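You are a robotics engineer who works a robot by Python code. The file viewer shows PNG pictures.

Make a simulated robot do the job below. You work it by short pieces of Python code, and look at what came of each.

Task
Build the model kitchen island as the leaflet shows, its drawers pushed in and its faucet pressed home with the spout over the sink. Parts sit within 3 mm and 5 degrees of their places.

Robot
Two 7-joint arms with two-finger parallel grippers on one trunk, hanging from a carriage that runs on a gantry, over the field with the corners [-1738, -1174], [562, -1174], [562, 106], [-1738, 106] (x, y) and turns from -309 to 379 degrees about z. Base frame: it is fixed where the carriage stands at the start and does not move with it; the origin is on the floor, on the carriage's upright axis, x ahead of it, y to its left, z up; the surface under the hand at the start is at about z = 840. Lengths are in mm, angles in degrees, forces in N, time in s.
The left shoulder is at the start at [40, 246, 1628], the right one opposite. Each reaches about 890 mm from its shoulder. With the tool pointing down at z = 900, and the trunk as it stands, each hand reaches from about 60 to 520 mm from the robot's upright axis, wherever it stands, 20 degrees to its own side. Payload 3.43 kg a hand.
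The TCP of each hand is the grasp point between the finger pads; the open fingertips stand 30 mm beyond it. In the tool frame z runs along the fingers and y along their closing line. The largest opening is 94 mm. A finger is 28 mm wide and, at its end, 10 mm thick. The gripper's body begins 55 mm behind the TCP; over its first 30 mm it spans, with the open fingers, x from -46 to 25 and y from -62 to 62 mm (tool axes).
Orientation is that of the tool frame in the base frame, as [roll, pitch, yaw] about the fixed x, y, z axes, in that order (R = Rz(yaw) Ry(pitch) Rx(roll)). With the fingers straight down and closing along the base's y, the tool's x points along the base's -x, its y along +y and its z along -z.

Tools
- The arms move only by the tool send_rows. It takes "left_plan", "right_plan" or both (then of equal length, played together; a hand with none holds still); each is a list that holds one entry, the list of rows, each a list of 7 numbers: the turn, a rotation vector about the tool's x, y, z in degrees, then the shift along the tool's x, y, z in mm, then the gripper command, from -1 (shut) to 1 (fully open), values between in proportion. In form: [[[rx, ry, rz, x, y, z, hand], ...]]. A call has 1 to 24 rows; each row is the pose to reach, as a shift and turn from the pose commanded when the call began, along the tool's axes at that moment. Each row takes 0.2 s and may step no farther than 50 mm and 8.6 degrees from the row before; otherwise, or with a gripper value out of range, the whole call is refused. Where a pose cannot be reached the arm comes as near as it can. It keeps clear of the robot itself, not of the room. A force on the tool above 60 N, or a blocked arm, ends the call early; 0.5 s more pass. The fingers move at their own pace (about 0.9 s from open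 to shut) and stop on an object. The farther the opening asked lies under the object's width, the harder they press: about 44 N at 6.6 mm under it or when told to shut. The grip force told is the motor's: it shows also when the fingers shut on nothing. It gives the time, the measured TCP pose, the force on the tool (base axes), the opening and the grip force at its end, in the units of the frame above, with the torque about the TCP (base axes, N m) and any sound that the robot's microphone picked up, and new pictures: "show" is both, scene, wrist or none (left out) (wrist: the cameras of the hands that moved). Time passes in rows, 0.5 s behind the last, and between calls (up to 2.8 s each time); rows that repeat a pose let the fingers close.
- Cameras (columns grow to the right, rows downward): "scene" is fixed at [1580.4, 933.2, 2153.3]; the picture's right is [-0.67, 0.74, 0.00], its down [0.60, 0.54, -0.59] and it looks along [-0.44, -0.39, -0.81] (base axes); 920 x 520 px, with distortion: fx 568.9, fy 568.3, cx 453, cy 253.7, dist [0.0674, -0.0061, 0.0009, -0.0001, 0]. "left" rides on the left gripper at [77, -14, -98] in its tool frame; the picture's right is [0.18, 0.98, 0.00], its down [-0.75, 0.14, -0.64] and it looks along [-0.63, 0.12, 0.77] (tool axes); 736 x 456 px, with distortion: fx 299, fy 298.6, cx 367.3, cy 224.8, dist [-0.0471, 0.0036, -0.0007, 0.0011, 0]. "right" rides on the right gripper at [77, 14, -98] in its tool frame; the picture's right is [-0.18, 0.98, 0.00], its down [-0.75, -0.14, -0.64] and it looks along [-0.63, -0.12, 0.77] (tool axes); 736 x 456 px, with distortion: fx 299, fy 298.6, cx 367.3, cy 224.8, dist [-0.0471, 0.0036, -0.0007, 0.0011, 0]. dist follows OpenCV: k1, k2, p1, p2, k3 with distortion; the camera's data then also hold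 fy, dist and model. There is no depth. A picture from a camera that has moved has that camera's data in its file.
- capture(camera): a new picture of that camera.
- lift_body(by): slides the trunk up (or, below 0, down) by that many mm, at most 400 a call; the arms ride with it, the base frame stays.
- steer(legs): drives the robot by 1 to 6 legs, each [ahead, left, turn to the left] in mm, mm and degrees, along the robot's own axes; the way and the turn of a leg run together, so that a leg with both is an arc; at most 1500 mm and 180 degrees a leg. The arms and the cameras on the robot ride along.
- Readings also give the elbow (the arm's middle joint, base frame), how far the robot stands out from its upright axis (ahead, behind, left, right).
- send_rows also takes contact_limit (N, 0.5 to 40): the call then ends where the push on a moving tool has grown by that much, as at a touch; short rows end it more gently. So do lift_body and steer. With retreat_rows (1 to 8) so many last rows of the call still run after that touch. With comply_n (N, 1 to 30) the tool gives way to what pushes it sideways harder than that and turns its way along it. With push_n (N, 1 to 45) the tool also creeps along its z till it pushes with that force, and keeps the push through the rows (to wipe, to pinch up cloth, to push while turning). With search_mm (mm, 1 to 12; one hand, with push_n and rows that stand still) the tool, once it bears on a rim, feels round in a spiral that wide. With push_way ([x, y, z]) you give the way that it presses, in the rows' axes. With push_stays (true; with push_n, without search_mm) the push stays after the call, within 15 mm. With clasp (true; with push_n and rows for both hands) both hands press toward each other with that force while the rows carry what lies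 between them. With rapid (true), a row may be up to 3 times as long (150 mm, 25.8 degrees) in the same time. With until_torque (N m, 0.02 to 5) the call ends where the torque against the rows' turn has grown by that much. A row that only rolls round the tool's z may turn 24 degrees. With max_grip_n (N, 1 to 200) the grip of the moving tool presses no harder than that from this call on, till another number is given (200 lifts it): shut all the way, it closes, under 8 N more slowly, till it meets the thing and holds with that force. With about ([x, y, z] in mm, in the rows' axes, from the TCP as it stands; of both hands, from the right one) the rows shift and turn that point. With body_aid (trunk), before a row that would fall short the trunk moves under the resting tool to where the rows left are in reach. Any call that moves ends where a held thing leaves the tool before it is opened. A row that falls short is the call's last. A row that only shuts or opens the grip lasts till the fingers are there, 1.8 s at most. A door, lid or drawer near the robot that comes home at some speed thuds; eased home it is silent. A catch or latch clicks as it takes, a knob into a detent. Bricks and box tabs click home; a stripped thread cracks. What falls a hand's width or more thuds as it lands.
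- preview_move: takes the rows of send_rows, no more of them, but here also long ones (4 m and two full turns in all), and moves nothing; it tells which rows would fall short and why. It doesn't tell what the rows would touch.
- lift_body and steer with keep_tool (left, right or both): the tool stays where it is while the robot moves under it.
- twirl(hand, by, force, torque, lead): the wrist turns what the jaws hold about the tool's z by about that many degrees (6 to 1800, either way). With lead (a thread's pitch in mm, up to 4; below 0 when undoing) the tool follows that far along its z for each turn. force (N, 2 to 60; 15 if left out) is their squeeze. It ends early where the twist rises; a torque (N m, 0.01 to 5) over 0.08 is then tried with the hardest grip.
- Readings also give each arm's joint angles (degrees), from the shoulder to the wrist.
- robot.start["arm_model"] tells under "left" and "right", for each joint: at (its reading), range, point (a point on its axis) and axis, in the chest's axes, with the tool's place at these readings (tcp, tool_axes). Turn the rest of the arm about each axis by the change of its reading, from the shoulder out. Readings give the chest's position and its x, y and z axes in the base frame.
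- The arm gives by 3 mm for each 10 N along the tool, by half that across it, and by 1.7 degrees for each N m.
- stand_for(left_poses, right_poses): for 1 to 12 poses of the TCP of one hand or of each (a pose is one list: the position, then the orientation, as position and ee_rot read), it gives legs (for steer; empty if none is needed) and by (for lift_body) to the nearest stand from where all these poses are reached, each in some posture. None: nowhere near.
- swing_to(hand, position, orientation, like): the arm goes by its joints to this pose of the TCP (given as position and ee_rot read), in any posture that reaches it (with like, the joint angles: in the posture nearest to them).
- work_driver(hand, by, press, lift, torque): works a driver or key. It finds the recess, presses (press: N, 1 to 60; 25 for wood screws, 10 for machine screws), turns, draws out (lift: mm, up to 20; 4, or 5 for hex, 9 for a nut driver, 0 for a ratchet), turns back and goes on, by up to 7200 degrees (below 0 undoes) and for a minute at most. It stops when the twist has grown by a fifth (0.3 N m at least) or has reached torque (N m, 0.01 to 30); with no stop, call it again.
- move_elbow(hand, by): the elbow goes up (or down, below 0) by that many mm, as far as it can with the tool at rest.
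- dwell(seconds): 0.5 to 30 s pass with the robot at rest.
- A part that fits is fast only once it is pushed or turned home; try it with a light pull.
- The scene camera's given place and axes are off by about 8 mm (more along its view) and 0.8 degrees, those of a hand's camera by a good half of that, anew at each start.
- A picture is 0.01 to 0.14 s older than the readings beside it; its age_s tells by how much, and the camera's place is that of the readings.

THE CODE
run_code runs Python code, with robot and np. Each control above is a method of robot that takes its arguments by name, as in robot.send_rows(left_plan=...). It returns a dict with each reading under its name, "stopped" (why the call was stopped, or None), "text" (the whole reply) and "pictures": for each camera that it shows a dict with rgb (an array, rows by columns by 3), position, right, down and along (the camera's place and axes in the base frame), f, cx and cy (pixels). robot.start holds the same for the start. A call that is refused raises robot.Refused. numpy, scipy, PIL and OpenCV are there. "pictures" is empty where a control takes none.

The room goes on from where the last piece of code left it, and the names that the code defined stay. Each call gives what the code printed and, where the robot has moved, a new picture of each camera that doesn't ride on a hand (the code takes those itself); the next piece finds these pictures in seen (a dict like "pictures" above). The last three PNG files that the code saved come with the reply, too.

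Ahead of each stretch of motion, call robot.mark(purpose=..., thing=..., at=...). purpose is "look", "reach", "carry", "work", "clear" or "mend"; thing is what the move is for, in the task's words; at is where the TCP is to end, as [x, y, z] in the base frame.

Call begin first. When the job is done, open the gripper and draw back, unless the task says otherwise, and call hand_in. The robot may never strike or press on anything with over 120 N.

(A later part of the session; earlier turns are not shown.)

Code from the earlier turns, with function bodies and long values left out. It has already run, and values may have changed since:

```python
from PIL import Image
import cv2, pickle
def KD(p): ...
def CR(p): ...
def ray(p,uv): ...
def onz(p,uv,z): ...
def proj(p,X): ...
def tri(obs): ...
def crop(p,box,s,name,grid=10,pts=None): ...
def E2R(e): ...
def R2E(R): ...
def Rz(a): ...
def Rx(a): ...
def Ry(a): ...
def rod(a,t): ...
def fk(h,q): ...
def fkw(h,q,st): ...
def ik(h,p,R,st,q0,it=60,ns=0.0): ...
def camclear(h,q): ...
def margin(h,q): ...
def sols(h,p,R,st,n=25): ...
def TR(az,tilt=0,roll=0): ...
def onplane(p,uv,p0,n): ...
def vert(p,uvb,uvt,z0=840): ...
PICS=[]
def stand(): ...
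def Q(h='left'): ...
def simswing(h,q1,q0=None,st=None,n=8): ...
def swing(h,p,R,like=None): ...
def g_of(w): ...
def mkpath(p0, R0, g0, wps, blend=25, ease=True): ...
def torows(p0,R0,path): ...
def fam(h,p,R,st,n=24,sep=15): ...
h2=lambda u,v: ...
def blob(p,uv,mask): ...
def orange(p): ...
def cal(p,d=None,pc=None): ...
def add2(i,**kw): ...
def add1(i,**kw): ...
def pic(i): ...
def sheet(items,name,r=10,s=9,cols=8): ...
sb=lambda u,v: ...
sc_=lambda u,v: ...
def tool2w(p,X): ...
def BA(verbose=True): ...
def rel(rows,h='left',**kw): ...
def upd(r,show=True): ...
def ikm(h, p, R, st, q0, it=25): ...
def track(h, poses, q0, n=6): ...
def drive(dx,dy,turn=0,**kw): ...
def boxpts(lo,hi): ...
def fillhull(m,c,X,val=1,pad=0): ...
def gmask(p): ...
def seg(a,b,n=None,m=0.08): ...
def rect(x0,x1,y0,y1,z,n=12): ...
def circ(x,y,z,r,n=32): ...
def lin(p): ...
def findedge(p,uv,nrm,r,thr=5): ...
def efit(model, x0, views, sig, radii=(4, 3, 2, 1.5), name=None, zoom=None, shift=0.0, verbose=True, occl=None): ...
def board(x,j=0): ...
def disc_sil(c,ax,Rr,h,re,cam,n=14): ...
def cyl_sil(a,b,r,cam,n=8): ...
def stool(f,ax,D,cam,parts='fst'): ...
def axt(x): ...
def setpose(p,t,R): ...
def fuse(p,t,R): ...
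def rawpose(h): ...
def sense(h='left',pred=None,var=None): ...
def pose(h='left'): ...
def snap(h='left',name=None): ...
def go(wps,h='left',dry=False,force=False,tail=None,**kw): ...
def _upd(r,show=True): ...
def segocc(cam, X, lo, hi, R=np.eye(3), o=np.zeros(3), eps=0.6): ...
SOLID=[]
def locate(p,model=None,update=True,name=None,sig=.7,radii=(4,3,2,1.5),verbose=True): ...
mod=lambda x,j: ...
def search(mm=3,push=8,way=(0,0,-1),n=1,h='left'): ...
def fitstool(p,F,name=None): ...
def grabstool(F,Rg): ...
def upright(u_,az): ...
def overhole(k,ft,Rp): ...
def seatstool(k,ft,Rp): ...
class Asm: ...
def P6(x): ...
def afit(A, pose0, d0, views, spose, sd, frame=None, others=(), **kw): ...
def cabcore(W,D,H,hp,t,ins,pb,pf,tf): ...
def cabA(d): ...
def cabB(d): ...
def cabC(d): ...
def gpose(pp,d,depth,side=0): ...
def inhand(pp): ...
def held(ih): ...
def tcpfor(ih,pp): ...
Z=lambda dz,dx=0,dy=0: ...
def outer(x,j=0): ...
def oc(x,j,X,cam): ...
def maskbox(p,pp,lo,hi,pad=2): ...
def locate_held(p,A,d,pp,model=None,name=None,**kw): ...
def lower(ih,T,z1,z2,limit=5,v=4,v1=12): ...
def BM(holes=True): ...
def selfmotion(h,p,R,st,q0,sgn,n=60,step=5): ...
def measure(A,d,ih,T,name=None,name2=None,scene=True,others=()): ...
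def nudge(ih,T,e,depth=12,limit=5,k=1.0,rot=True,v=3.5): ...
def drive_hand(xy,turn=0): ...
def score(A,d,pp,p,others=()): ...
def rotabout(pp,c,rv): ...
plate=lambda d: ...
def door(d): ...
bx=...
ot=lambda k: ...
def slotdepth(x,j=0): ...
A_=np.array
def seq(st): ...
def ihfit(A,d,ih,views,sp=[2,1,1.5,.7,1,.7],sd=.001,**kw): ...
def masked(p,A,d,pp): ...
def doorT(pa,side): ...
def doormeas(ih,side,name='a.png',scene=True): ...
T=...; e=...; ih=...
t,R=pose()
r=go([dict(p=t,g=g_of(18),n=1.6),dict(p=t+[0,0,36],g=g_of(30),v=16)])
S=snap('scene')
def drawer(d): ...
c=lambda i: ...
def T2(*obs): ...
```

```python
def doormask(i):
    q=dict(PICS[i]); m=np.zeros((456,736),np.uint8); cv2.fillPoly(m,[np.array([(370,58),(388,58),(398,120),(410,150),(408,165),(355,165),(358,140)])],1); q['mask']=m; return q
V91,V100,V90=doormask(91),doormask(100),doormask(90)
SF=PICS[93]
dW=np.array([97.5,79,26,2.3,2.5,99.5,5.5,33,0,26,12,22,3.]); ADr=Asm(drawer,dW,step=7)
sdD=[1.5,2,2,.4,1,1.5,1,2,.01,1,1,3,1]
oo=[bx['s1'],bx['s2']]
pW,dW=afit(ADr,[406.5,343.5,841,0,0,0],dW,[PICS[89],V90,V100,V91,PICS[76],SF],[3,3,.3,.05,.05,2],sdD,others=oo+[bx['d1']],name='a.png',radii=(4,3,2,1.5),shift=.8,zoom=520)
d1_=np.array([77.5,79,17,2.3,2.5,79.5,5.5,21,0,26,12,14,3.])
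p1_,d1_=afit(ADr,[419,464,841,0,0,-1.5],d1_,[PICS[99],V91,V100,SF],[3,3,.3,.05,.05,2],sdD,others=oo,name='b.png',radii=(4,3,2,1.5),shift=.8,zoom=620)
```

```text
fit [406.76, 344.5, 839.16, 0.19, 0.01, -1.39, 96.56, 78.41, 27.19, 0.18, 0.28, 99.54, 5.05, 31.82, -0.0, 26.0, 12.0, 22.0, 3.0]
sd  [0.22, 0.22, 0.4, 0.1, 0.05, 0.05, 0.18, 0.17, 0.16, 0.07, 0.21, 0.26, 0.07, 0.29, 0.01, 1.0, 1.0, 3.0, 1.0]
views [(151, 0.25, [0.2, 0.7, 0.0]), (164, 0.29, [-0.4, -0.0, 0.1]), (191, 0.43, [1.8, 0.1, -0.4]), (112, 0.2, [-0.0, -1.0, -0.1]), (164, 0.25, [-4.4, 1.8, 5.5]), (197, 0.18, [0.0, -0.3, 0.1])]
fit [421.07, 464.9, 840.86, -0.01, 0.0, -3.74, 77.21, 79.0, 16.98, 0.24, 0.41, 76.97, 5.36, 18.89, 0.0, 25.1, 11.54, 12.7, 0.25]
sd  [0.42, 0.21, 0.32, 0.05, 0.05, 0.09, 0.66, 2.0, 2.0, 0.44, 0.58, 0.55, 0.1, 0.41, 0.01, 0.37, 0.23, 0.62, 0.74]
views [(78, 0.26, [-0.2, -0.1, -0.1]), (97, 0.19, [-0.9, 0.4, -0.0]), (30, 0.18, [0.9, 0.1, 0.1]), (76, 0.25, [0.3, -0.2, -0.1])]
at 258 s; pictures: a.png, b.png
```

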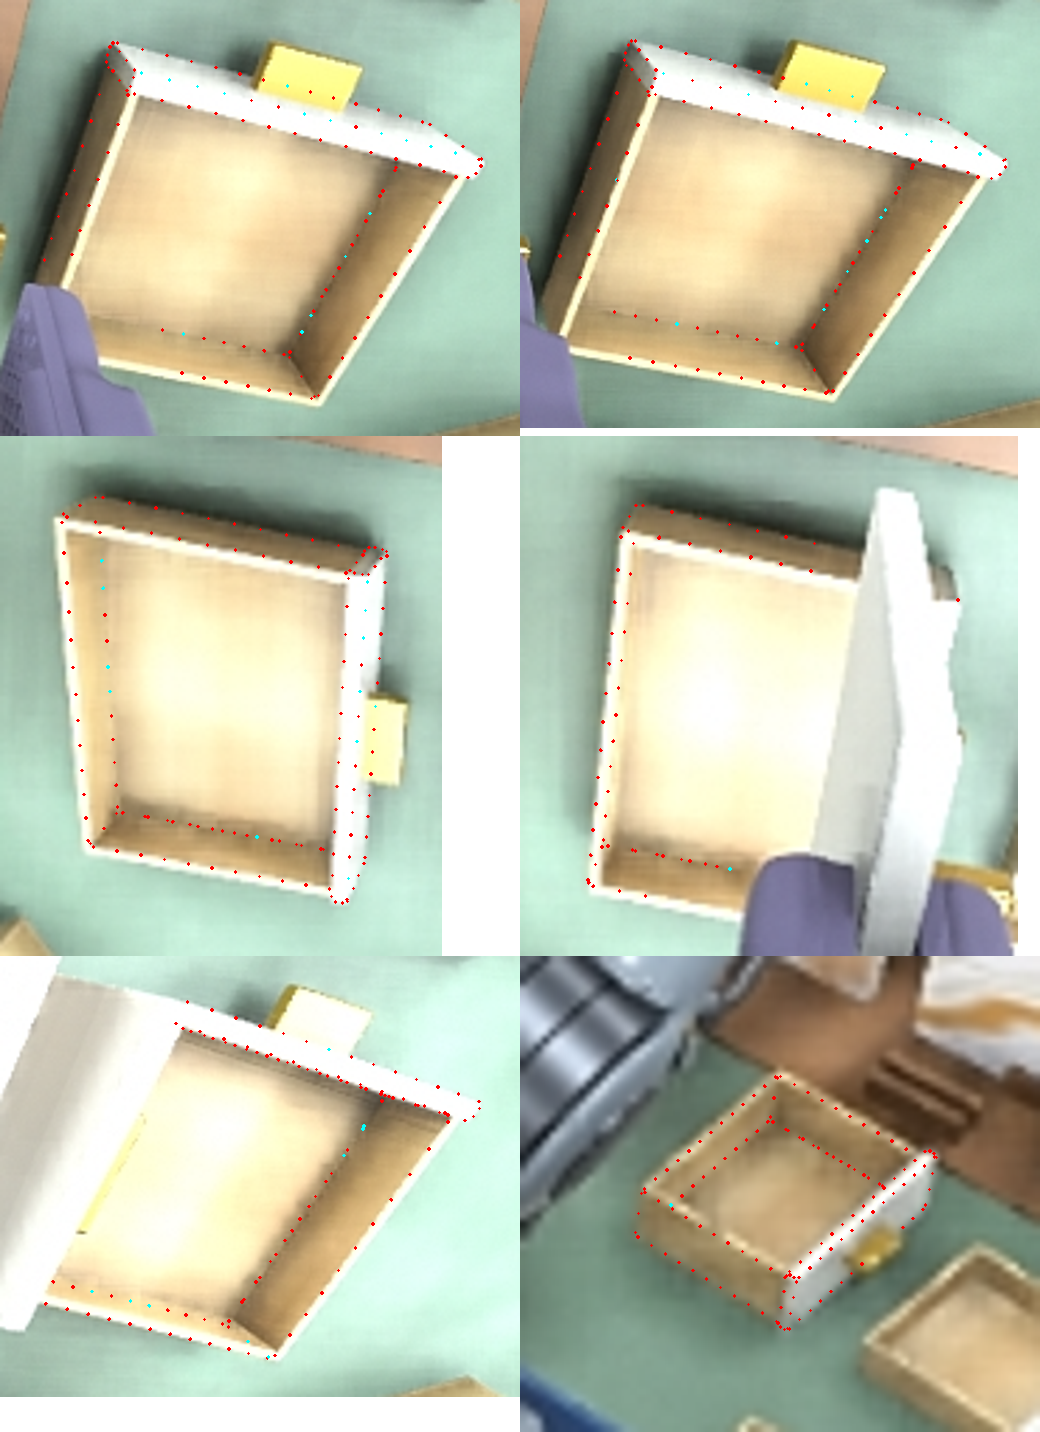

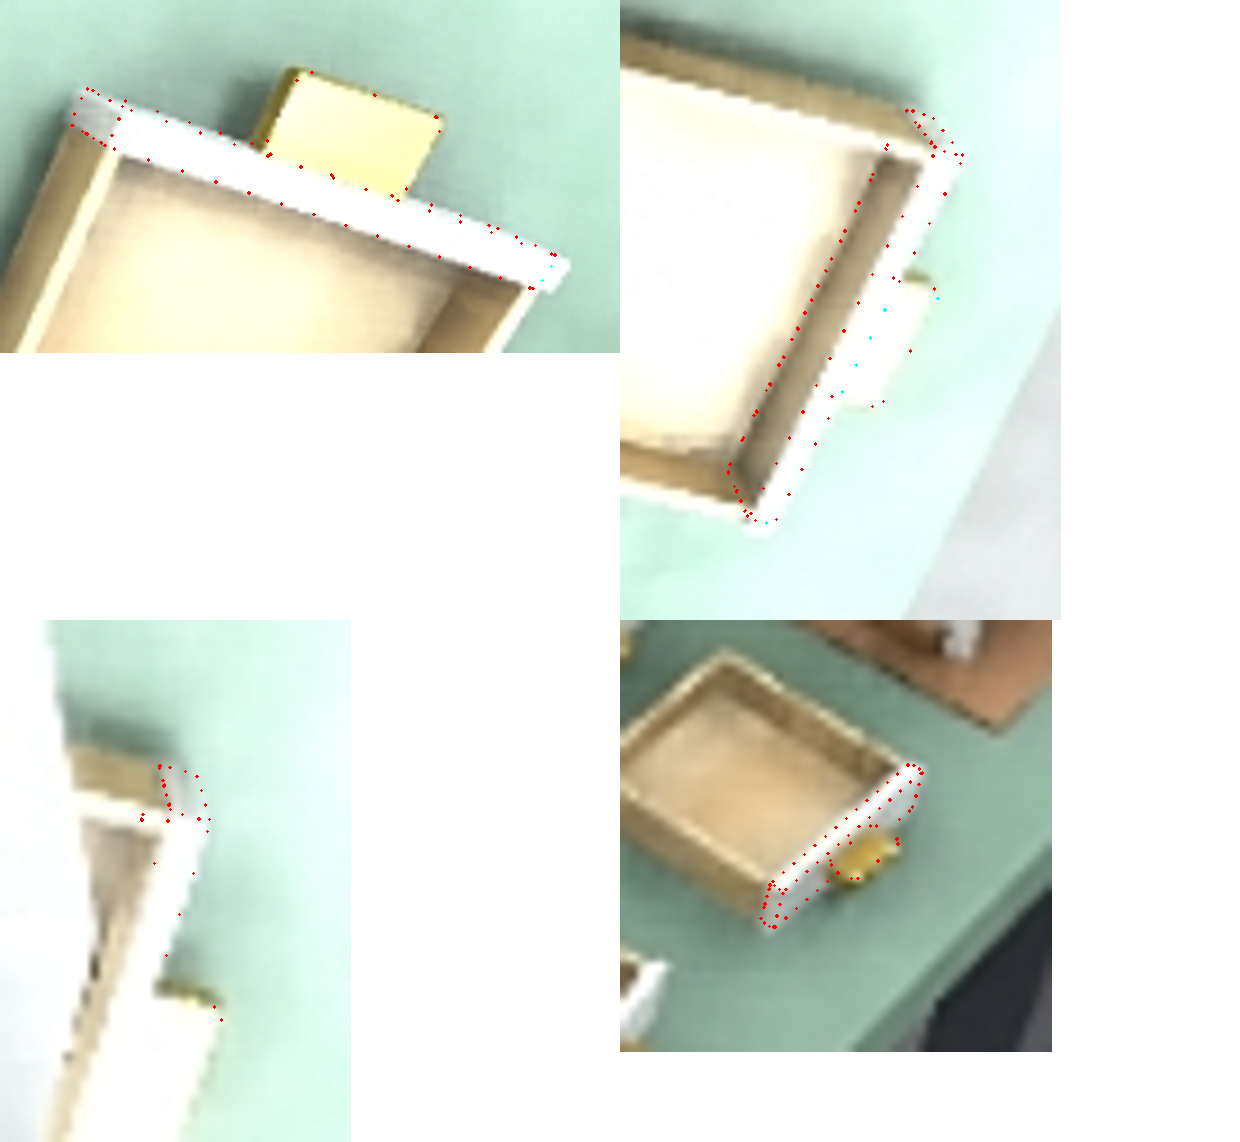

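```python
def dfit(p0,d0,views,name,others=oo,zoom=620,sd=None):
    A=Asm(drawer,d0,step=6)
    pp,dd=afit(A,p0,d0,views,[3,3,.3,.05,.05,2],[1,1,1.5,.01,.01,1,.3,1.5,.01,.5,.5,3,.01],others=others,radii=(3,2,1.5),shift=.6,verbose=False)
    pp,dd=afit(A,pp,dd,views,[1,1,.4,.05,.05,1],sd or [1,1,1,.15,.3,1,.5,1,.01,1,1,2,.3],others=others,name=name,radii=(1.5,1.2),shift=.6,zoom=zoom)
    return A,pp,dd
AW,pW,dW=dfit([406.8,344.5,840,0,0,-1.4],np.array([97.8,79,27,2.2,2.2,99.5,5.2,31.5,0,25.5,12,17,3.]),[PICS[89],V90,V100,SF],'a.png')
A1,p1_,d1_=dfit([421,464.9,840,0,0,-3.7],np.array([77.8,79,16.5,2.2,2.2,79.5,5.2,20.5,0,25.5,12,11,3.]),[PICS[99],V91,V100,SF],'b.png')
A2,p2_,d2_=dfit([556.8,460,840,0,0,6.4],np.array([77.8,79,25.5,2.2,2.2,79.5,5.2,30,0,25.5,12,16,3.]),[PICS[99],PICS[89],V100,PICS[88]],'c.png',others=oo+SOLID[6:])
```

```text
fit [406.57, 344.43, 839.15, -0.04, 0.06, -1.57, 98.53, 79.21, 29.38, 2.85, 2.17, 99.85, 5.15, 31.4, -0.0, 25.37, 11.72, 17.97, 0.21]
sd  [0.18, 0.26, 0.36, 0.05, 0.06, 0.05, 0.17, 0.15, 0.24, 0.07, 0.23, 0.27, 0.08, 0.34, 0.01, 0.28, 0.09, 0.33, 0.48]
views [(164, 0.12, [0.7, 0.5, -0.0]), (177, 0.17, [-0.1, -0.2, -0.0]), (181, 0.38, [-0.1, 0.2, -0.1]), (204, 0.3, [0.0, -0.2, 0.1])]
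fit [421.83, 464.94, 838.72, 0.01, -0.01, -3.31, 78.07, 79.24, 19.22, 2.94, 2.28, 79.55, 5.02, 21.75, -0.0, 25.21, 11.56, 12.99, 0.77]
sd  [0.21, 0.17, 0.31, 0.05, 0.05, 0.07, 0.15, 0.13, 0.24, 0.09, 0.23, 0.27, 0.1, 0.32, 0.01, 0.4, 0.13, 0.43, 0.77]
views [(182, 0.14, [0.0, -0.2, 0.1]), (120, 0.24, [-0.5, 0.0, -0.0]), (75, 0.16, [1.6, 0.3, 0.0]), (178, 0.33, [0.0, -0.1, -0.0])]
fit [558.87, 458.85, 839.22, -0.05, 0.01, 6.02, 77.94, 78.79, 24.61, 2.94, 2.67, 78.93, 5.08, 26.28, -0.0, 22.32, 11.82, 15.5, 2.83]
sd  [0.26, 0.26, 0.25, 0.05, 0.05, 0.09, 0.2, 0.18, 0.15, 0.09, 0.23, 0.6, 0.13, 0.35, 0.01, 0.53, 0.17, 0.29, 0.32]
views [(184, 0.15, [-0.6, -0.6, -0.0]), (48, 0.17, [0.1, 0.2, 0.1]), (9, 0.31, [-0.0, 0.1, -0.0]), (168, 0.36, [0.1, -0.1, -0.0])]
at 258 s; pictures: a.png, b.png, c.png
```

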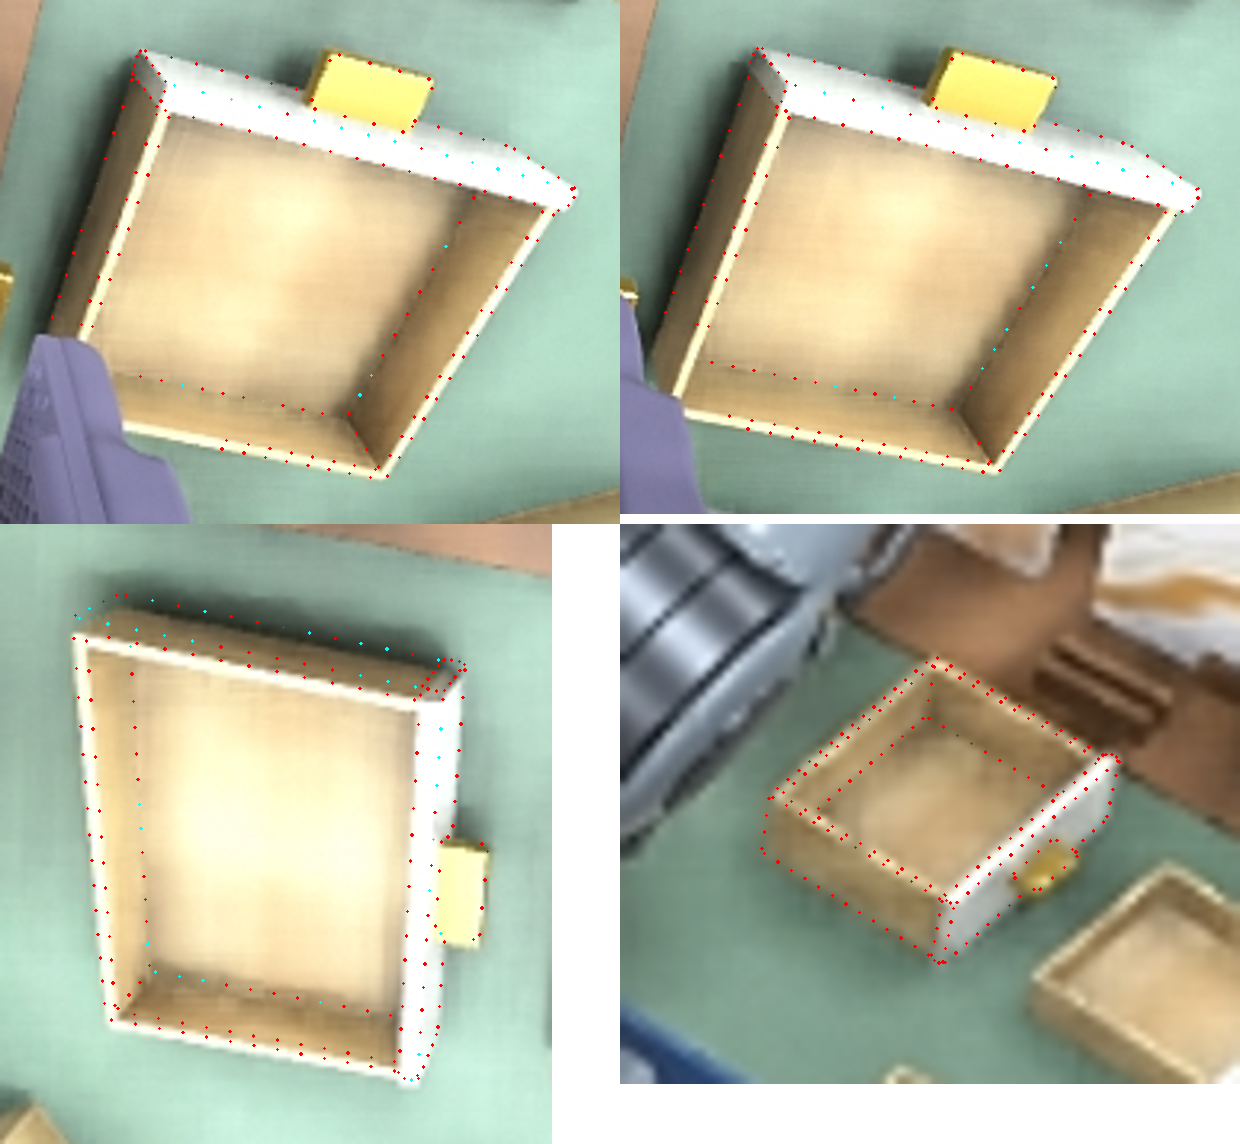

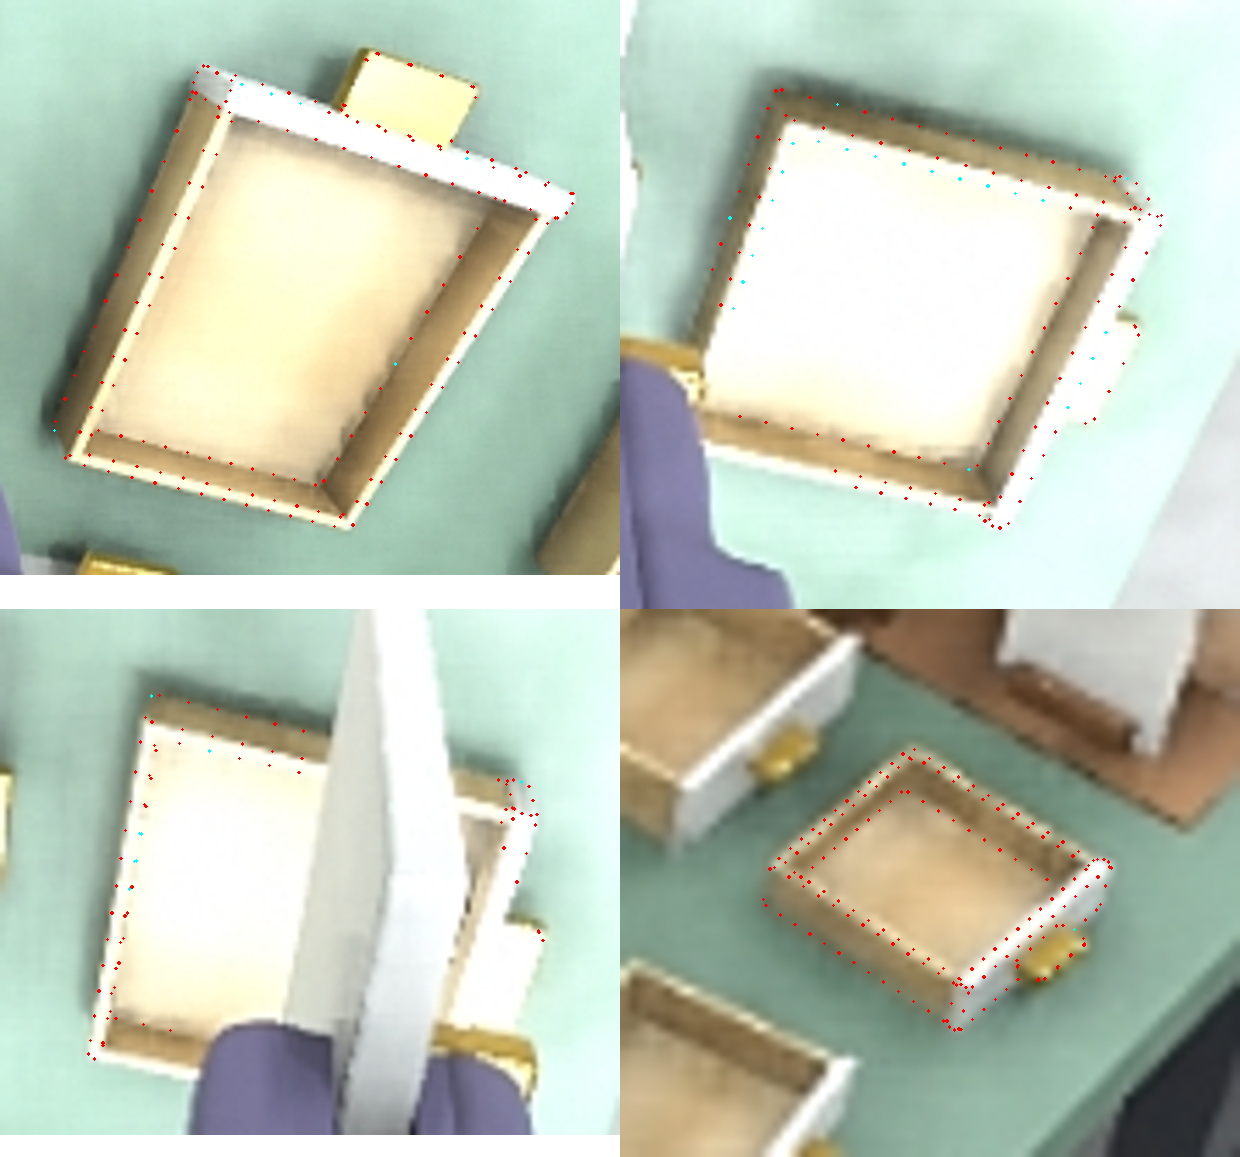

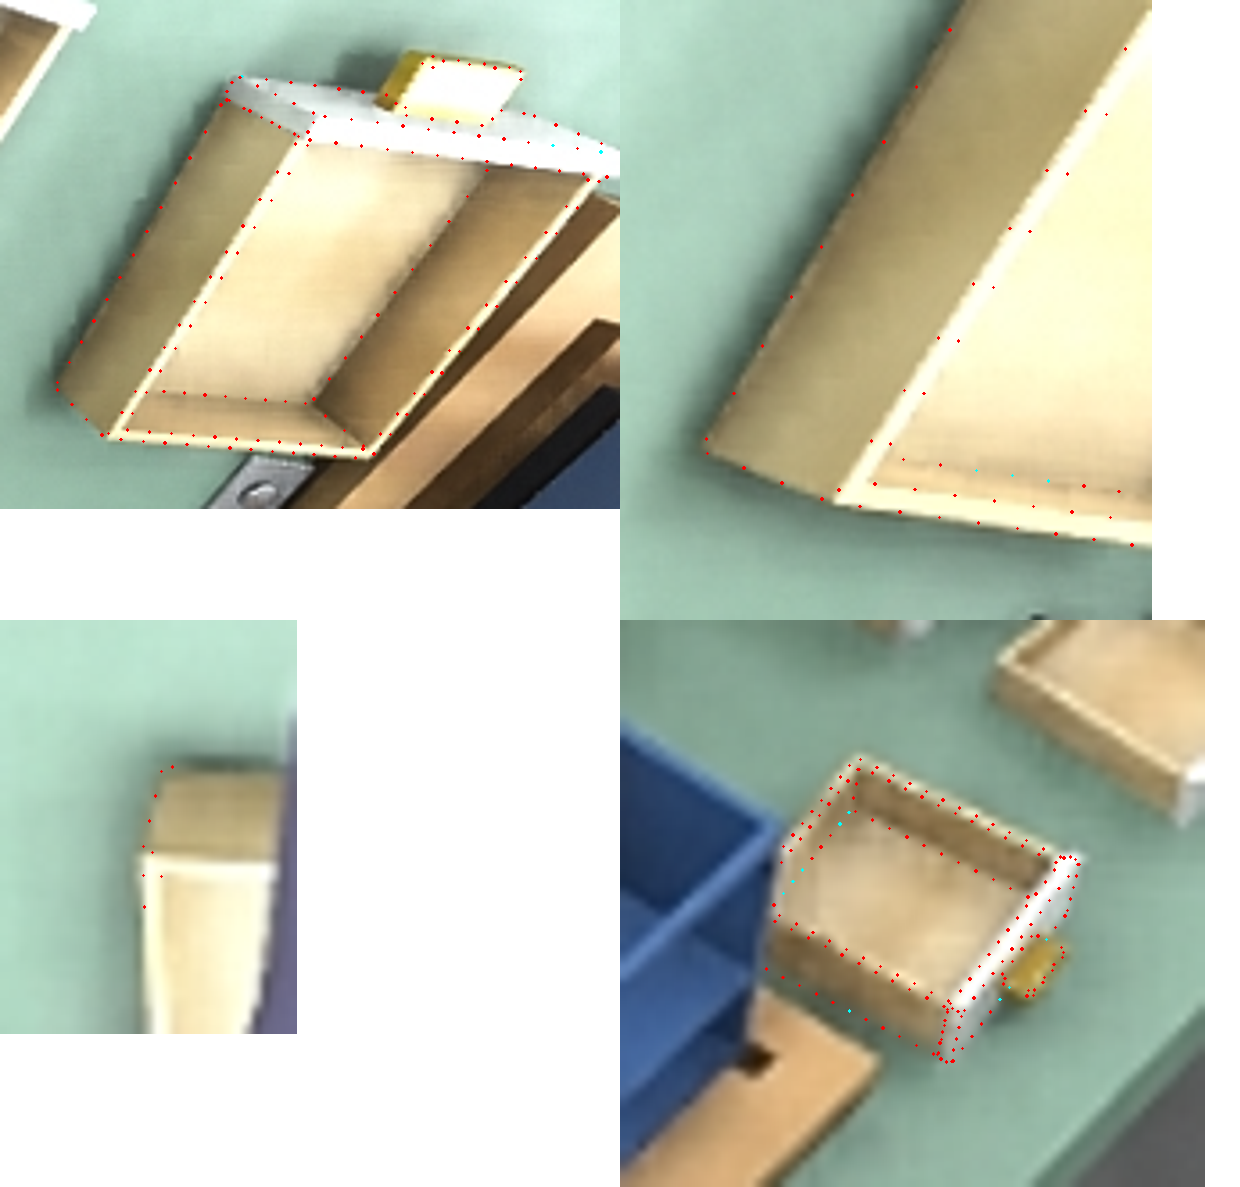

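```python
A3,p3_,d3_=dfit([572,178.5,840,0,0,-151],np.array([77.8,79,29.5,2.2,2.2,79.5,5.2,32,0,25.5,12,18,3.]),[PICS[89],V90,V100,V91,PICS[76],PICS[88]],'a.png',zoom=520)
S=PICS[108]; pC=np.array([963.5,380.7,845.7,0,0,0])
crop(S,(445,245,495,320),16,'b.png',grid=5)
crop(S,(495,200,545,270),16,'c.png',grid=5)
for i,p in enumerate(PICS[:70]):
    if p.get('cam')!='scene' and 'tcp' in p: print(i,p['cam'],p['tcp'][0].round(0),p['tcp'][1][:,0].round(1),end=' | ')
```

```text
fit [570.72, 178.68, 839.86, 0.5, 0.05, -150.35, 77.89, 78.79, 31.95, 3.04, 2.61, 78.8, 6.0, 33.37, 0.0, 25.46, 13.05, 15.2, 2.99]
sd  [0.23, 0.2, 0.22, 0.05, 0.05, 0.07, 0.12, 0.19, 0.13, 0.07, 0.21, 0.23, 0.19, 0.19, 0.01, 0.98, 0.88, 1.16, 0.3]
views [(169, 0.18, [0.1, -0.0, 0.1]), (142, 0.18, [-0.5, -1.0, 0.0]), (165, 0.15, [2.0, 0.1, -0.1]), (168, 0.22, [-0.0, -0.0, -0.1]), (155, 0.19, [0.0, 0.7, 0.1]), (177, 0.41, [0.0, -0.0, 0.0])]
0 left [ 252.  301. 1157.] [-1. -0. -0.] | 1 right [ 391.   31. 1099.] [-1. -0.  0.] | 2 left [ 802.  399. 1157.] [-1. -0. -0.] | 3 right [ 940.  130. 1100.] [-1. -0.  0.] | 4 left [ 945.   31. 1157.] [-0.5  0.9  0. ] | 5 right [ 779. -223. 1101.] [-0.5  0.9 -0. ] | 6 left [1191.   54. 1104.] [ 0.   1.  -0.3] | 7 left [1308.  314. 1224.] [-0.9  0.  -0.4] | 8 left [1307.  315. 1026.] [-0.9 -0.  -0.4] | 9 left [1356.  300.  925.] [-0.9  0.  -0.4] | 11 left [1356.  300.  925.] [-0.9  0.  -0.4] | 12 left [1388.  366.  994.] [-0.7 -0.2 -0.6] | 13 left [1387.  367.  916.] [-0.7 -0.2 -0.6] | 15 left [1411.  377.  884.] [-0.7 -0.2 -0.6] | 16 left [1422.  376.  877.] [-0.7 -0.2 -0.6] | 17 left [1357.  266.  998.] [0.5 0.4 0.8] | 18 left [919. 274. 998.] [0.5 0.4 0.8] | 20 left [926. 264. 907.] [0.5 0.4 0.8] | 22 left [929. 264. 904.] [0.5 0.4 0.8] | 24 left [928. 264. 894.] [0.5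 0.4 0.8] | 26 left [ 886.  227. 1002.] [0.5 0.4 0.7] | 27 left [1432.  259.  928.] [0.5 0.4 0.8] | 28 left [1471.  286.  892.] [0.5 0.4 0.7] | 29 left [ 801.  265. 1018.] [0.5 0.4 0.7] | 30 left [819. 263. 909.] [0.5 0.4 0.7] | 31 left [815. 266. 900.] [0.5 0.4 0.8] | 32 left [ 785.  241. 1007.] [0.6 0.3 0.8] | 33 left [1422.  431.  929.] [0.6 0.3 0.8] | 34 left [1467.  451.  889.] [0.6 0.3 0.7] | 35 left [ 720.  265. 1015.] [0.5 0.4 0.8] | 36 left [709. 266. 908.] [0.5 0.4 0.8] | 37 left [709. 263. 895.] [0.5 0.4 0.8] | 38 left [661. 210. 984.] [0.5 0.5 0.6] | 39 left [ 964.  212. 1168.] [0.5 0.5 0.6] | 40 left [ 958.  -28. 1049.] [-0.6 -0.8 -0. ] | 41 left [958. -29. 964.] [-0.6 -0.8  0. ] | 42 left [ 843.  337. 1003.] [-1.  0.  0.] | 44 left [846. 340. 981.] [-1.  0. -0.] | 46 left [841. 339. 972.] [-1.  0. -0.] | 47 left [ 842.  339. 1048.] [-1.  0. -0.] | 48 left [ 715.  -44. 1049.] [-0.7 -0.7 -0. ] | 49 left [714. -41. 962.] [-0.7 -0.7  0. ] | 50 left [708. 340. 993.] [-1. -0.  0.] | 52 left [711. 337. 979.] [-1.  0.  0.] | 54 left [713. 339. 978.] [-1.  0.  0.] | 56 left [711. 339. 969.] [-1.  0.  0.] | 58 left [ 711.  337. 1064.] [-1.  0.  0.] | 59 left [ 829.   50. 1059.] [ 0.4 -0.9 -0. ] | 60 left [ 467.   50. 1060.] [ 0.4 -0.9 -0. ] | 61 left [470.  52. 974.] [ 0.3 -0.9 -0. ] | 62 left [ 520.   41. 1098.] [-0.8  0.6 -0. ] | 63 left [ 987.  202. 1098.] [-1.  0. -0.] | 64 left [964. 338. 993.] [-1.  0.  0.] | 66 left [965. 339. 989.] [-1. -0.  0.] | 68 left [965. 340. 982.] [-1.  0. -0.] |
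at 258 s; pictures: a.png, b.png, c.png
```

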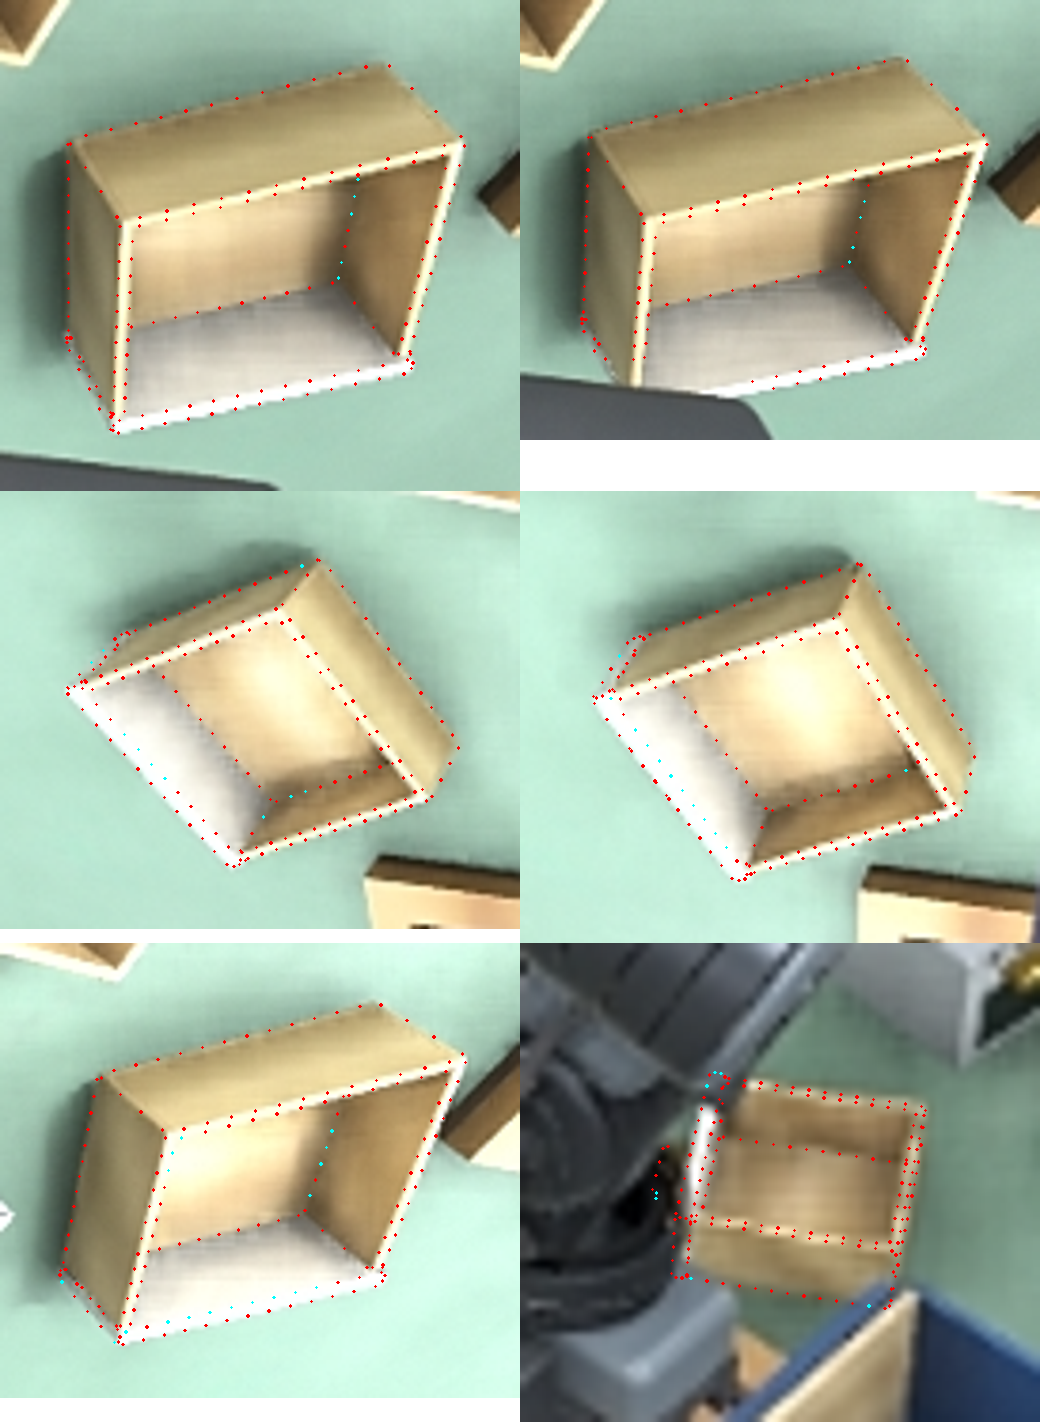

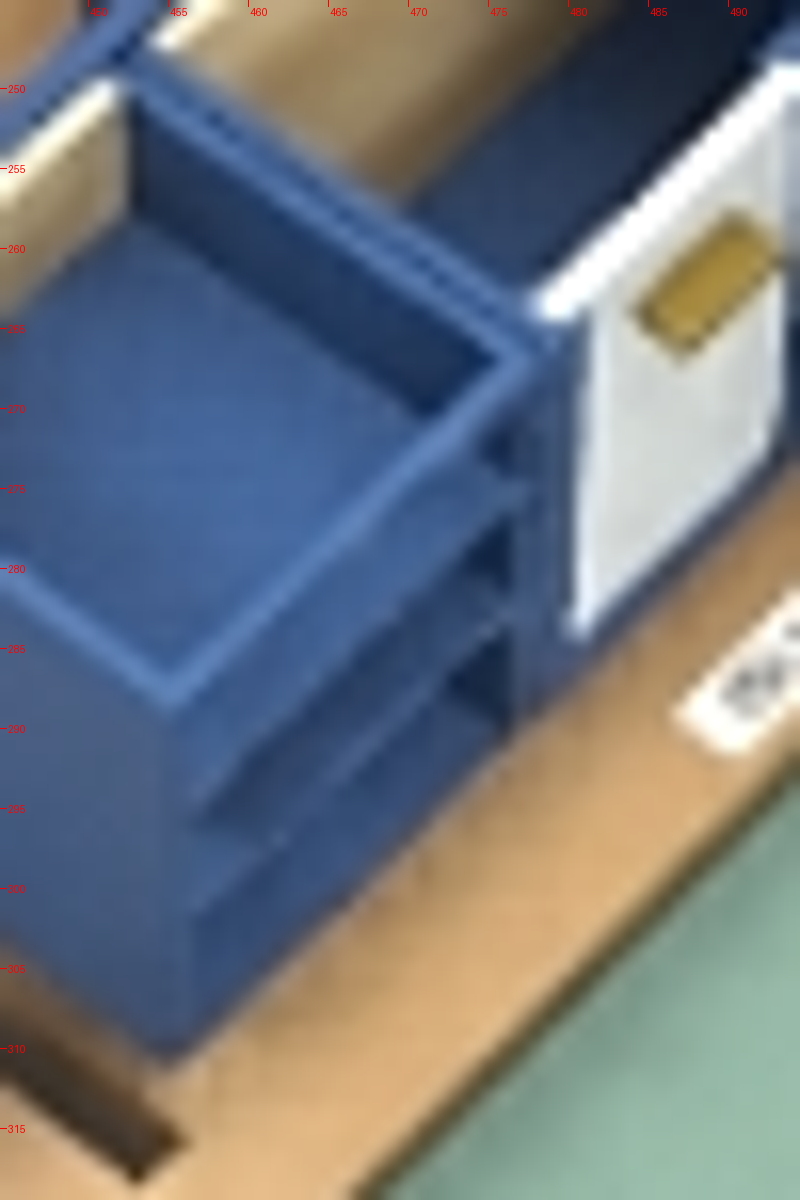

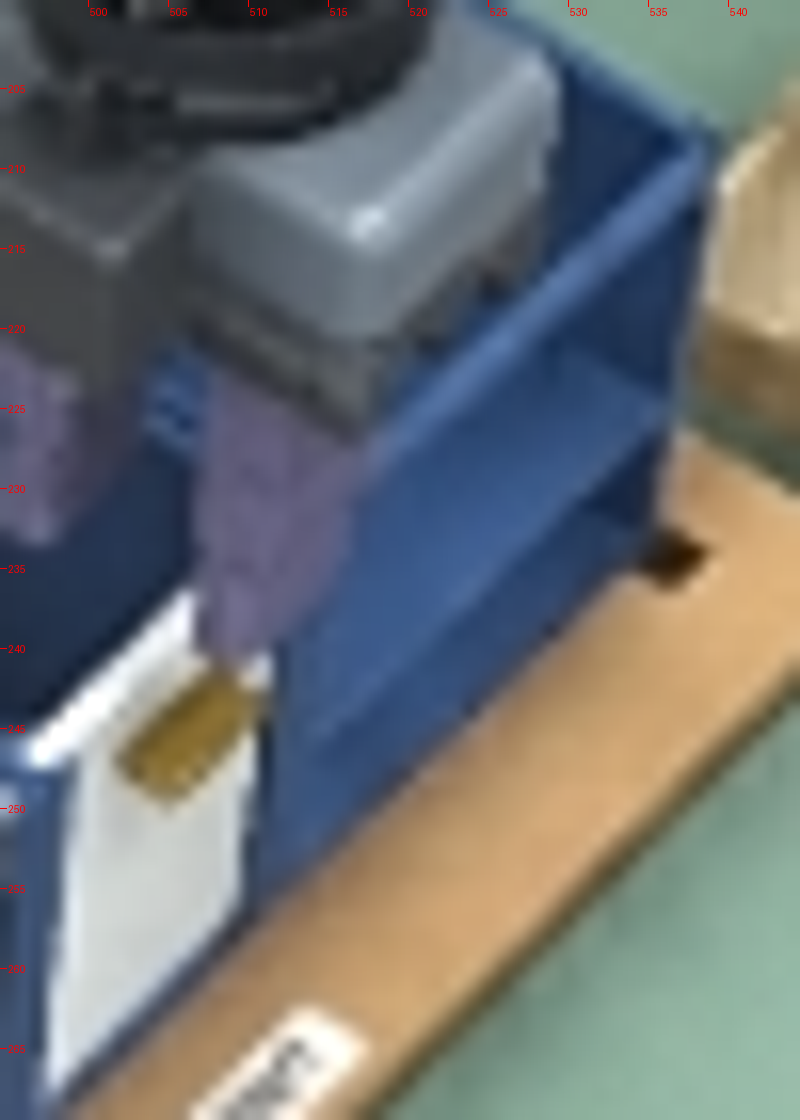

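```python
q0=Q('left'); st=stand(); print(st,q0)
for ch in (1628,1560,1520):
  for relx,rely in ((531,448),(470,448),(420,430)):
    s1=(572-relx,177-rely,st[2],ch); s2=(963-relx,510-rely,st[2],ch)
    P=[(A_([572,177,1032.+ch-1628]),TR(180),s1),(A_([572,177,930.]),TR(105),s1),(A_([572,177,892.]),TR(29.6),s1),(A_([572,177,970.]),TR(105),s1),(A_([572,177,1045.]),TR(180),s1),(A_([963,510,1045.]),TR(180),s2),(A_([963,510,925.]),TR(180),s2),(A_([963,455,925.]),TR(180),s2),(A_([963,460,915.]),TR(180,0,-20),s2)]
    q,e=ikm('left',P[0][0],P[0][1],s1,q0); w,out=track('left',P,q,n=4); print(ch,relx,rely,round(w,1),out[1][0].round(0),out[3][0].round(0),out[5][0].round(0))
print(TR(180,0,-20)[:,2], TR(180,0,20)[:,2])
```

```text
(272.4, -31.1, np.float64(-19.384415589428333), 1628.4) [ 12.2  53.4 -21.6  52.  -61.9 -23.8  77. ]
1628 531 448 -19.4 [  38.   35. -143.   19.   -1.   31.   -0.] [ 31.  65. -66.  61. -52.  -4.  98.] [  39.   38. -119.   18.  -22.   29.  122.]
1628 470 448 23.8 [ 29.  42. -92.  26. -29.  15. -47.] [ 14.  72. -56.  76. -47.  -8. 103.] [ 17.  49. -53.  40. -42.  -5.  82.]
1628 420 430 42.2 [ 12.  50. -60.  46. -34.  -5. -61.] [  3.  76. -51.  87. -42. -12. 108.] [  3.  54. -43.  57. -39. -13.  86.]
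1560 531 448 28.9 [ 36.  49. -82.  34. -42.   8. -56.] [ 40.  75. -74.  74. -55.  -3. 106.] [ 30.  56. -67.  46. -48.  -1.  92.]
1560 470 448 31.0 [ 19.  59. -64.  55. -41.  -4. -55.] [ 20.  82. -60.  88. -50.  -6. 110.] [ 14.  64. -55.  64. -45.  -8.  96.]
1560 420 430 31.8 [ 11.  64. -62.  69. -36.  -9. -49.] [  9.  87. -56.  99. -43.  -9. 116.] [  1.  67. -47.  76. -41. -13. 100.]
1520 531 448 23.6 [ 34.  58. -74.  49. -47.   1. -54.] [ 47.  80. -78.  80. -59.  -2. 109.] [ 31.  63. -67.  58. -51.  -3.  97.]
1520 470 448 24.7 [ 19.  66. -64.  66. -42.  -5. -50.] [ 20.  88. -57.  94. -53.  -5. 113.] [ 14.  70. -55.  73. -47.  -8. 101.]
1520 420 430 24.6 [ 12.  71. -63.  78. -37. -10. -44.] [ 11.  93. -57. 105. -45.  -8. 119.] [  3.  74. -51.  85. -41. -12. 107.]
[ 0.   0.3 -0.9] [-0.  -0.3 -0.9]
at 258 s; pictures: none, as the robot has not moved
```

```python
def dgrasp(pp,d,depth):
    o,Rc=P6([pp[0],pp[1],pp[2],0,0,pp[5]]); return o+Rc@np.array([0,d[6]/2,d[7]-depth+28.7]),180+pp[5]
g,az=dgrasp(p3_,d3_,10); print(g,az)
robot.mark(purpose='reach',thing='drawer',at=[float(x) for x in g])
s=stand(); drive(g[0]-430-s[0],g[1]-435-s[1])
r=go([dict(p=g+[20,5,75],R=TR(105)),dict(p=g+[0,0,26],R=TR(az),g=g_of(22))])
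p=snap('left','a.png')
pp,dd=afit(A3,p3_*[1,1,1,0,0,1],d3_,[p],[2,2,1,.1,.1,1],.001,name='b.png',radii=(4,3,2,1.5),zoom=900)
```

```text
[572.2 176.1 891.9] 29.651413173289143
t 259.9 stopped: None | L [675.6, 197.2, 1030.4] [180.0, 0.0, -179.1] F [-0.8, 0.3, -0.1] w 29.1 0.1 q [12.2, 53.4, -21.6, 52.0, -61.9, -23.8, 77.0] elb [419.1, 190.8, 1427.2]
   stand [ 146.  -254.   -19.1 1628.3]
t 265.0 stopped: None | L [571.6, 173.9, 919.1] [-179.9, 0.2, 29.5] F [-0.2, -0.4, -0.6] w 26.1 0.1 q [15.5, 55.4, -67.0, 54.8, -34.1, -5.0, -53.5] elb [415.7, 188.6, 1424.0]
   est [571.8 174.8 919.3] err [-0.4 -1.3  1.4] [ 0.   0.2 -0.2] T [0.01, -0.03, -0.02]
pic 109 left
fit [570.33, 178.34, 840.84, 0.01, -0.08, -150.58, 77.89, 78.79, 31.95, 3.04, 2.61, 78.8, 6.0, 33.37, 0.0, 25.46, 13.05, 15.2, 2.99]
sd  [0.09, 0.06, 0.16, 0.08, 0.1, 0.07, 0.0, 0.0, 0.0, 0.0, 0.0, 0.0, 0.0, 0.0, 0.0, 0.0, 0.0, 0.0, 0.0]
views [(177, 0.39, [-0.0, -0.0, 0.0])]
at 265 s; pictures: scene, a.png, b.png
```

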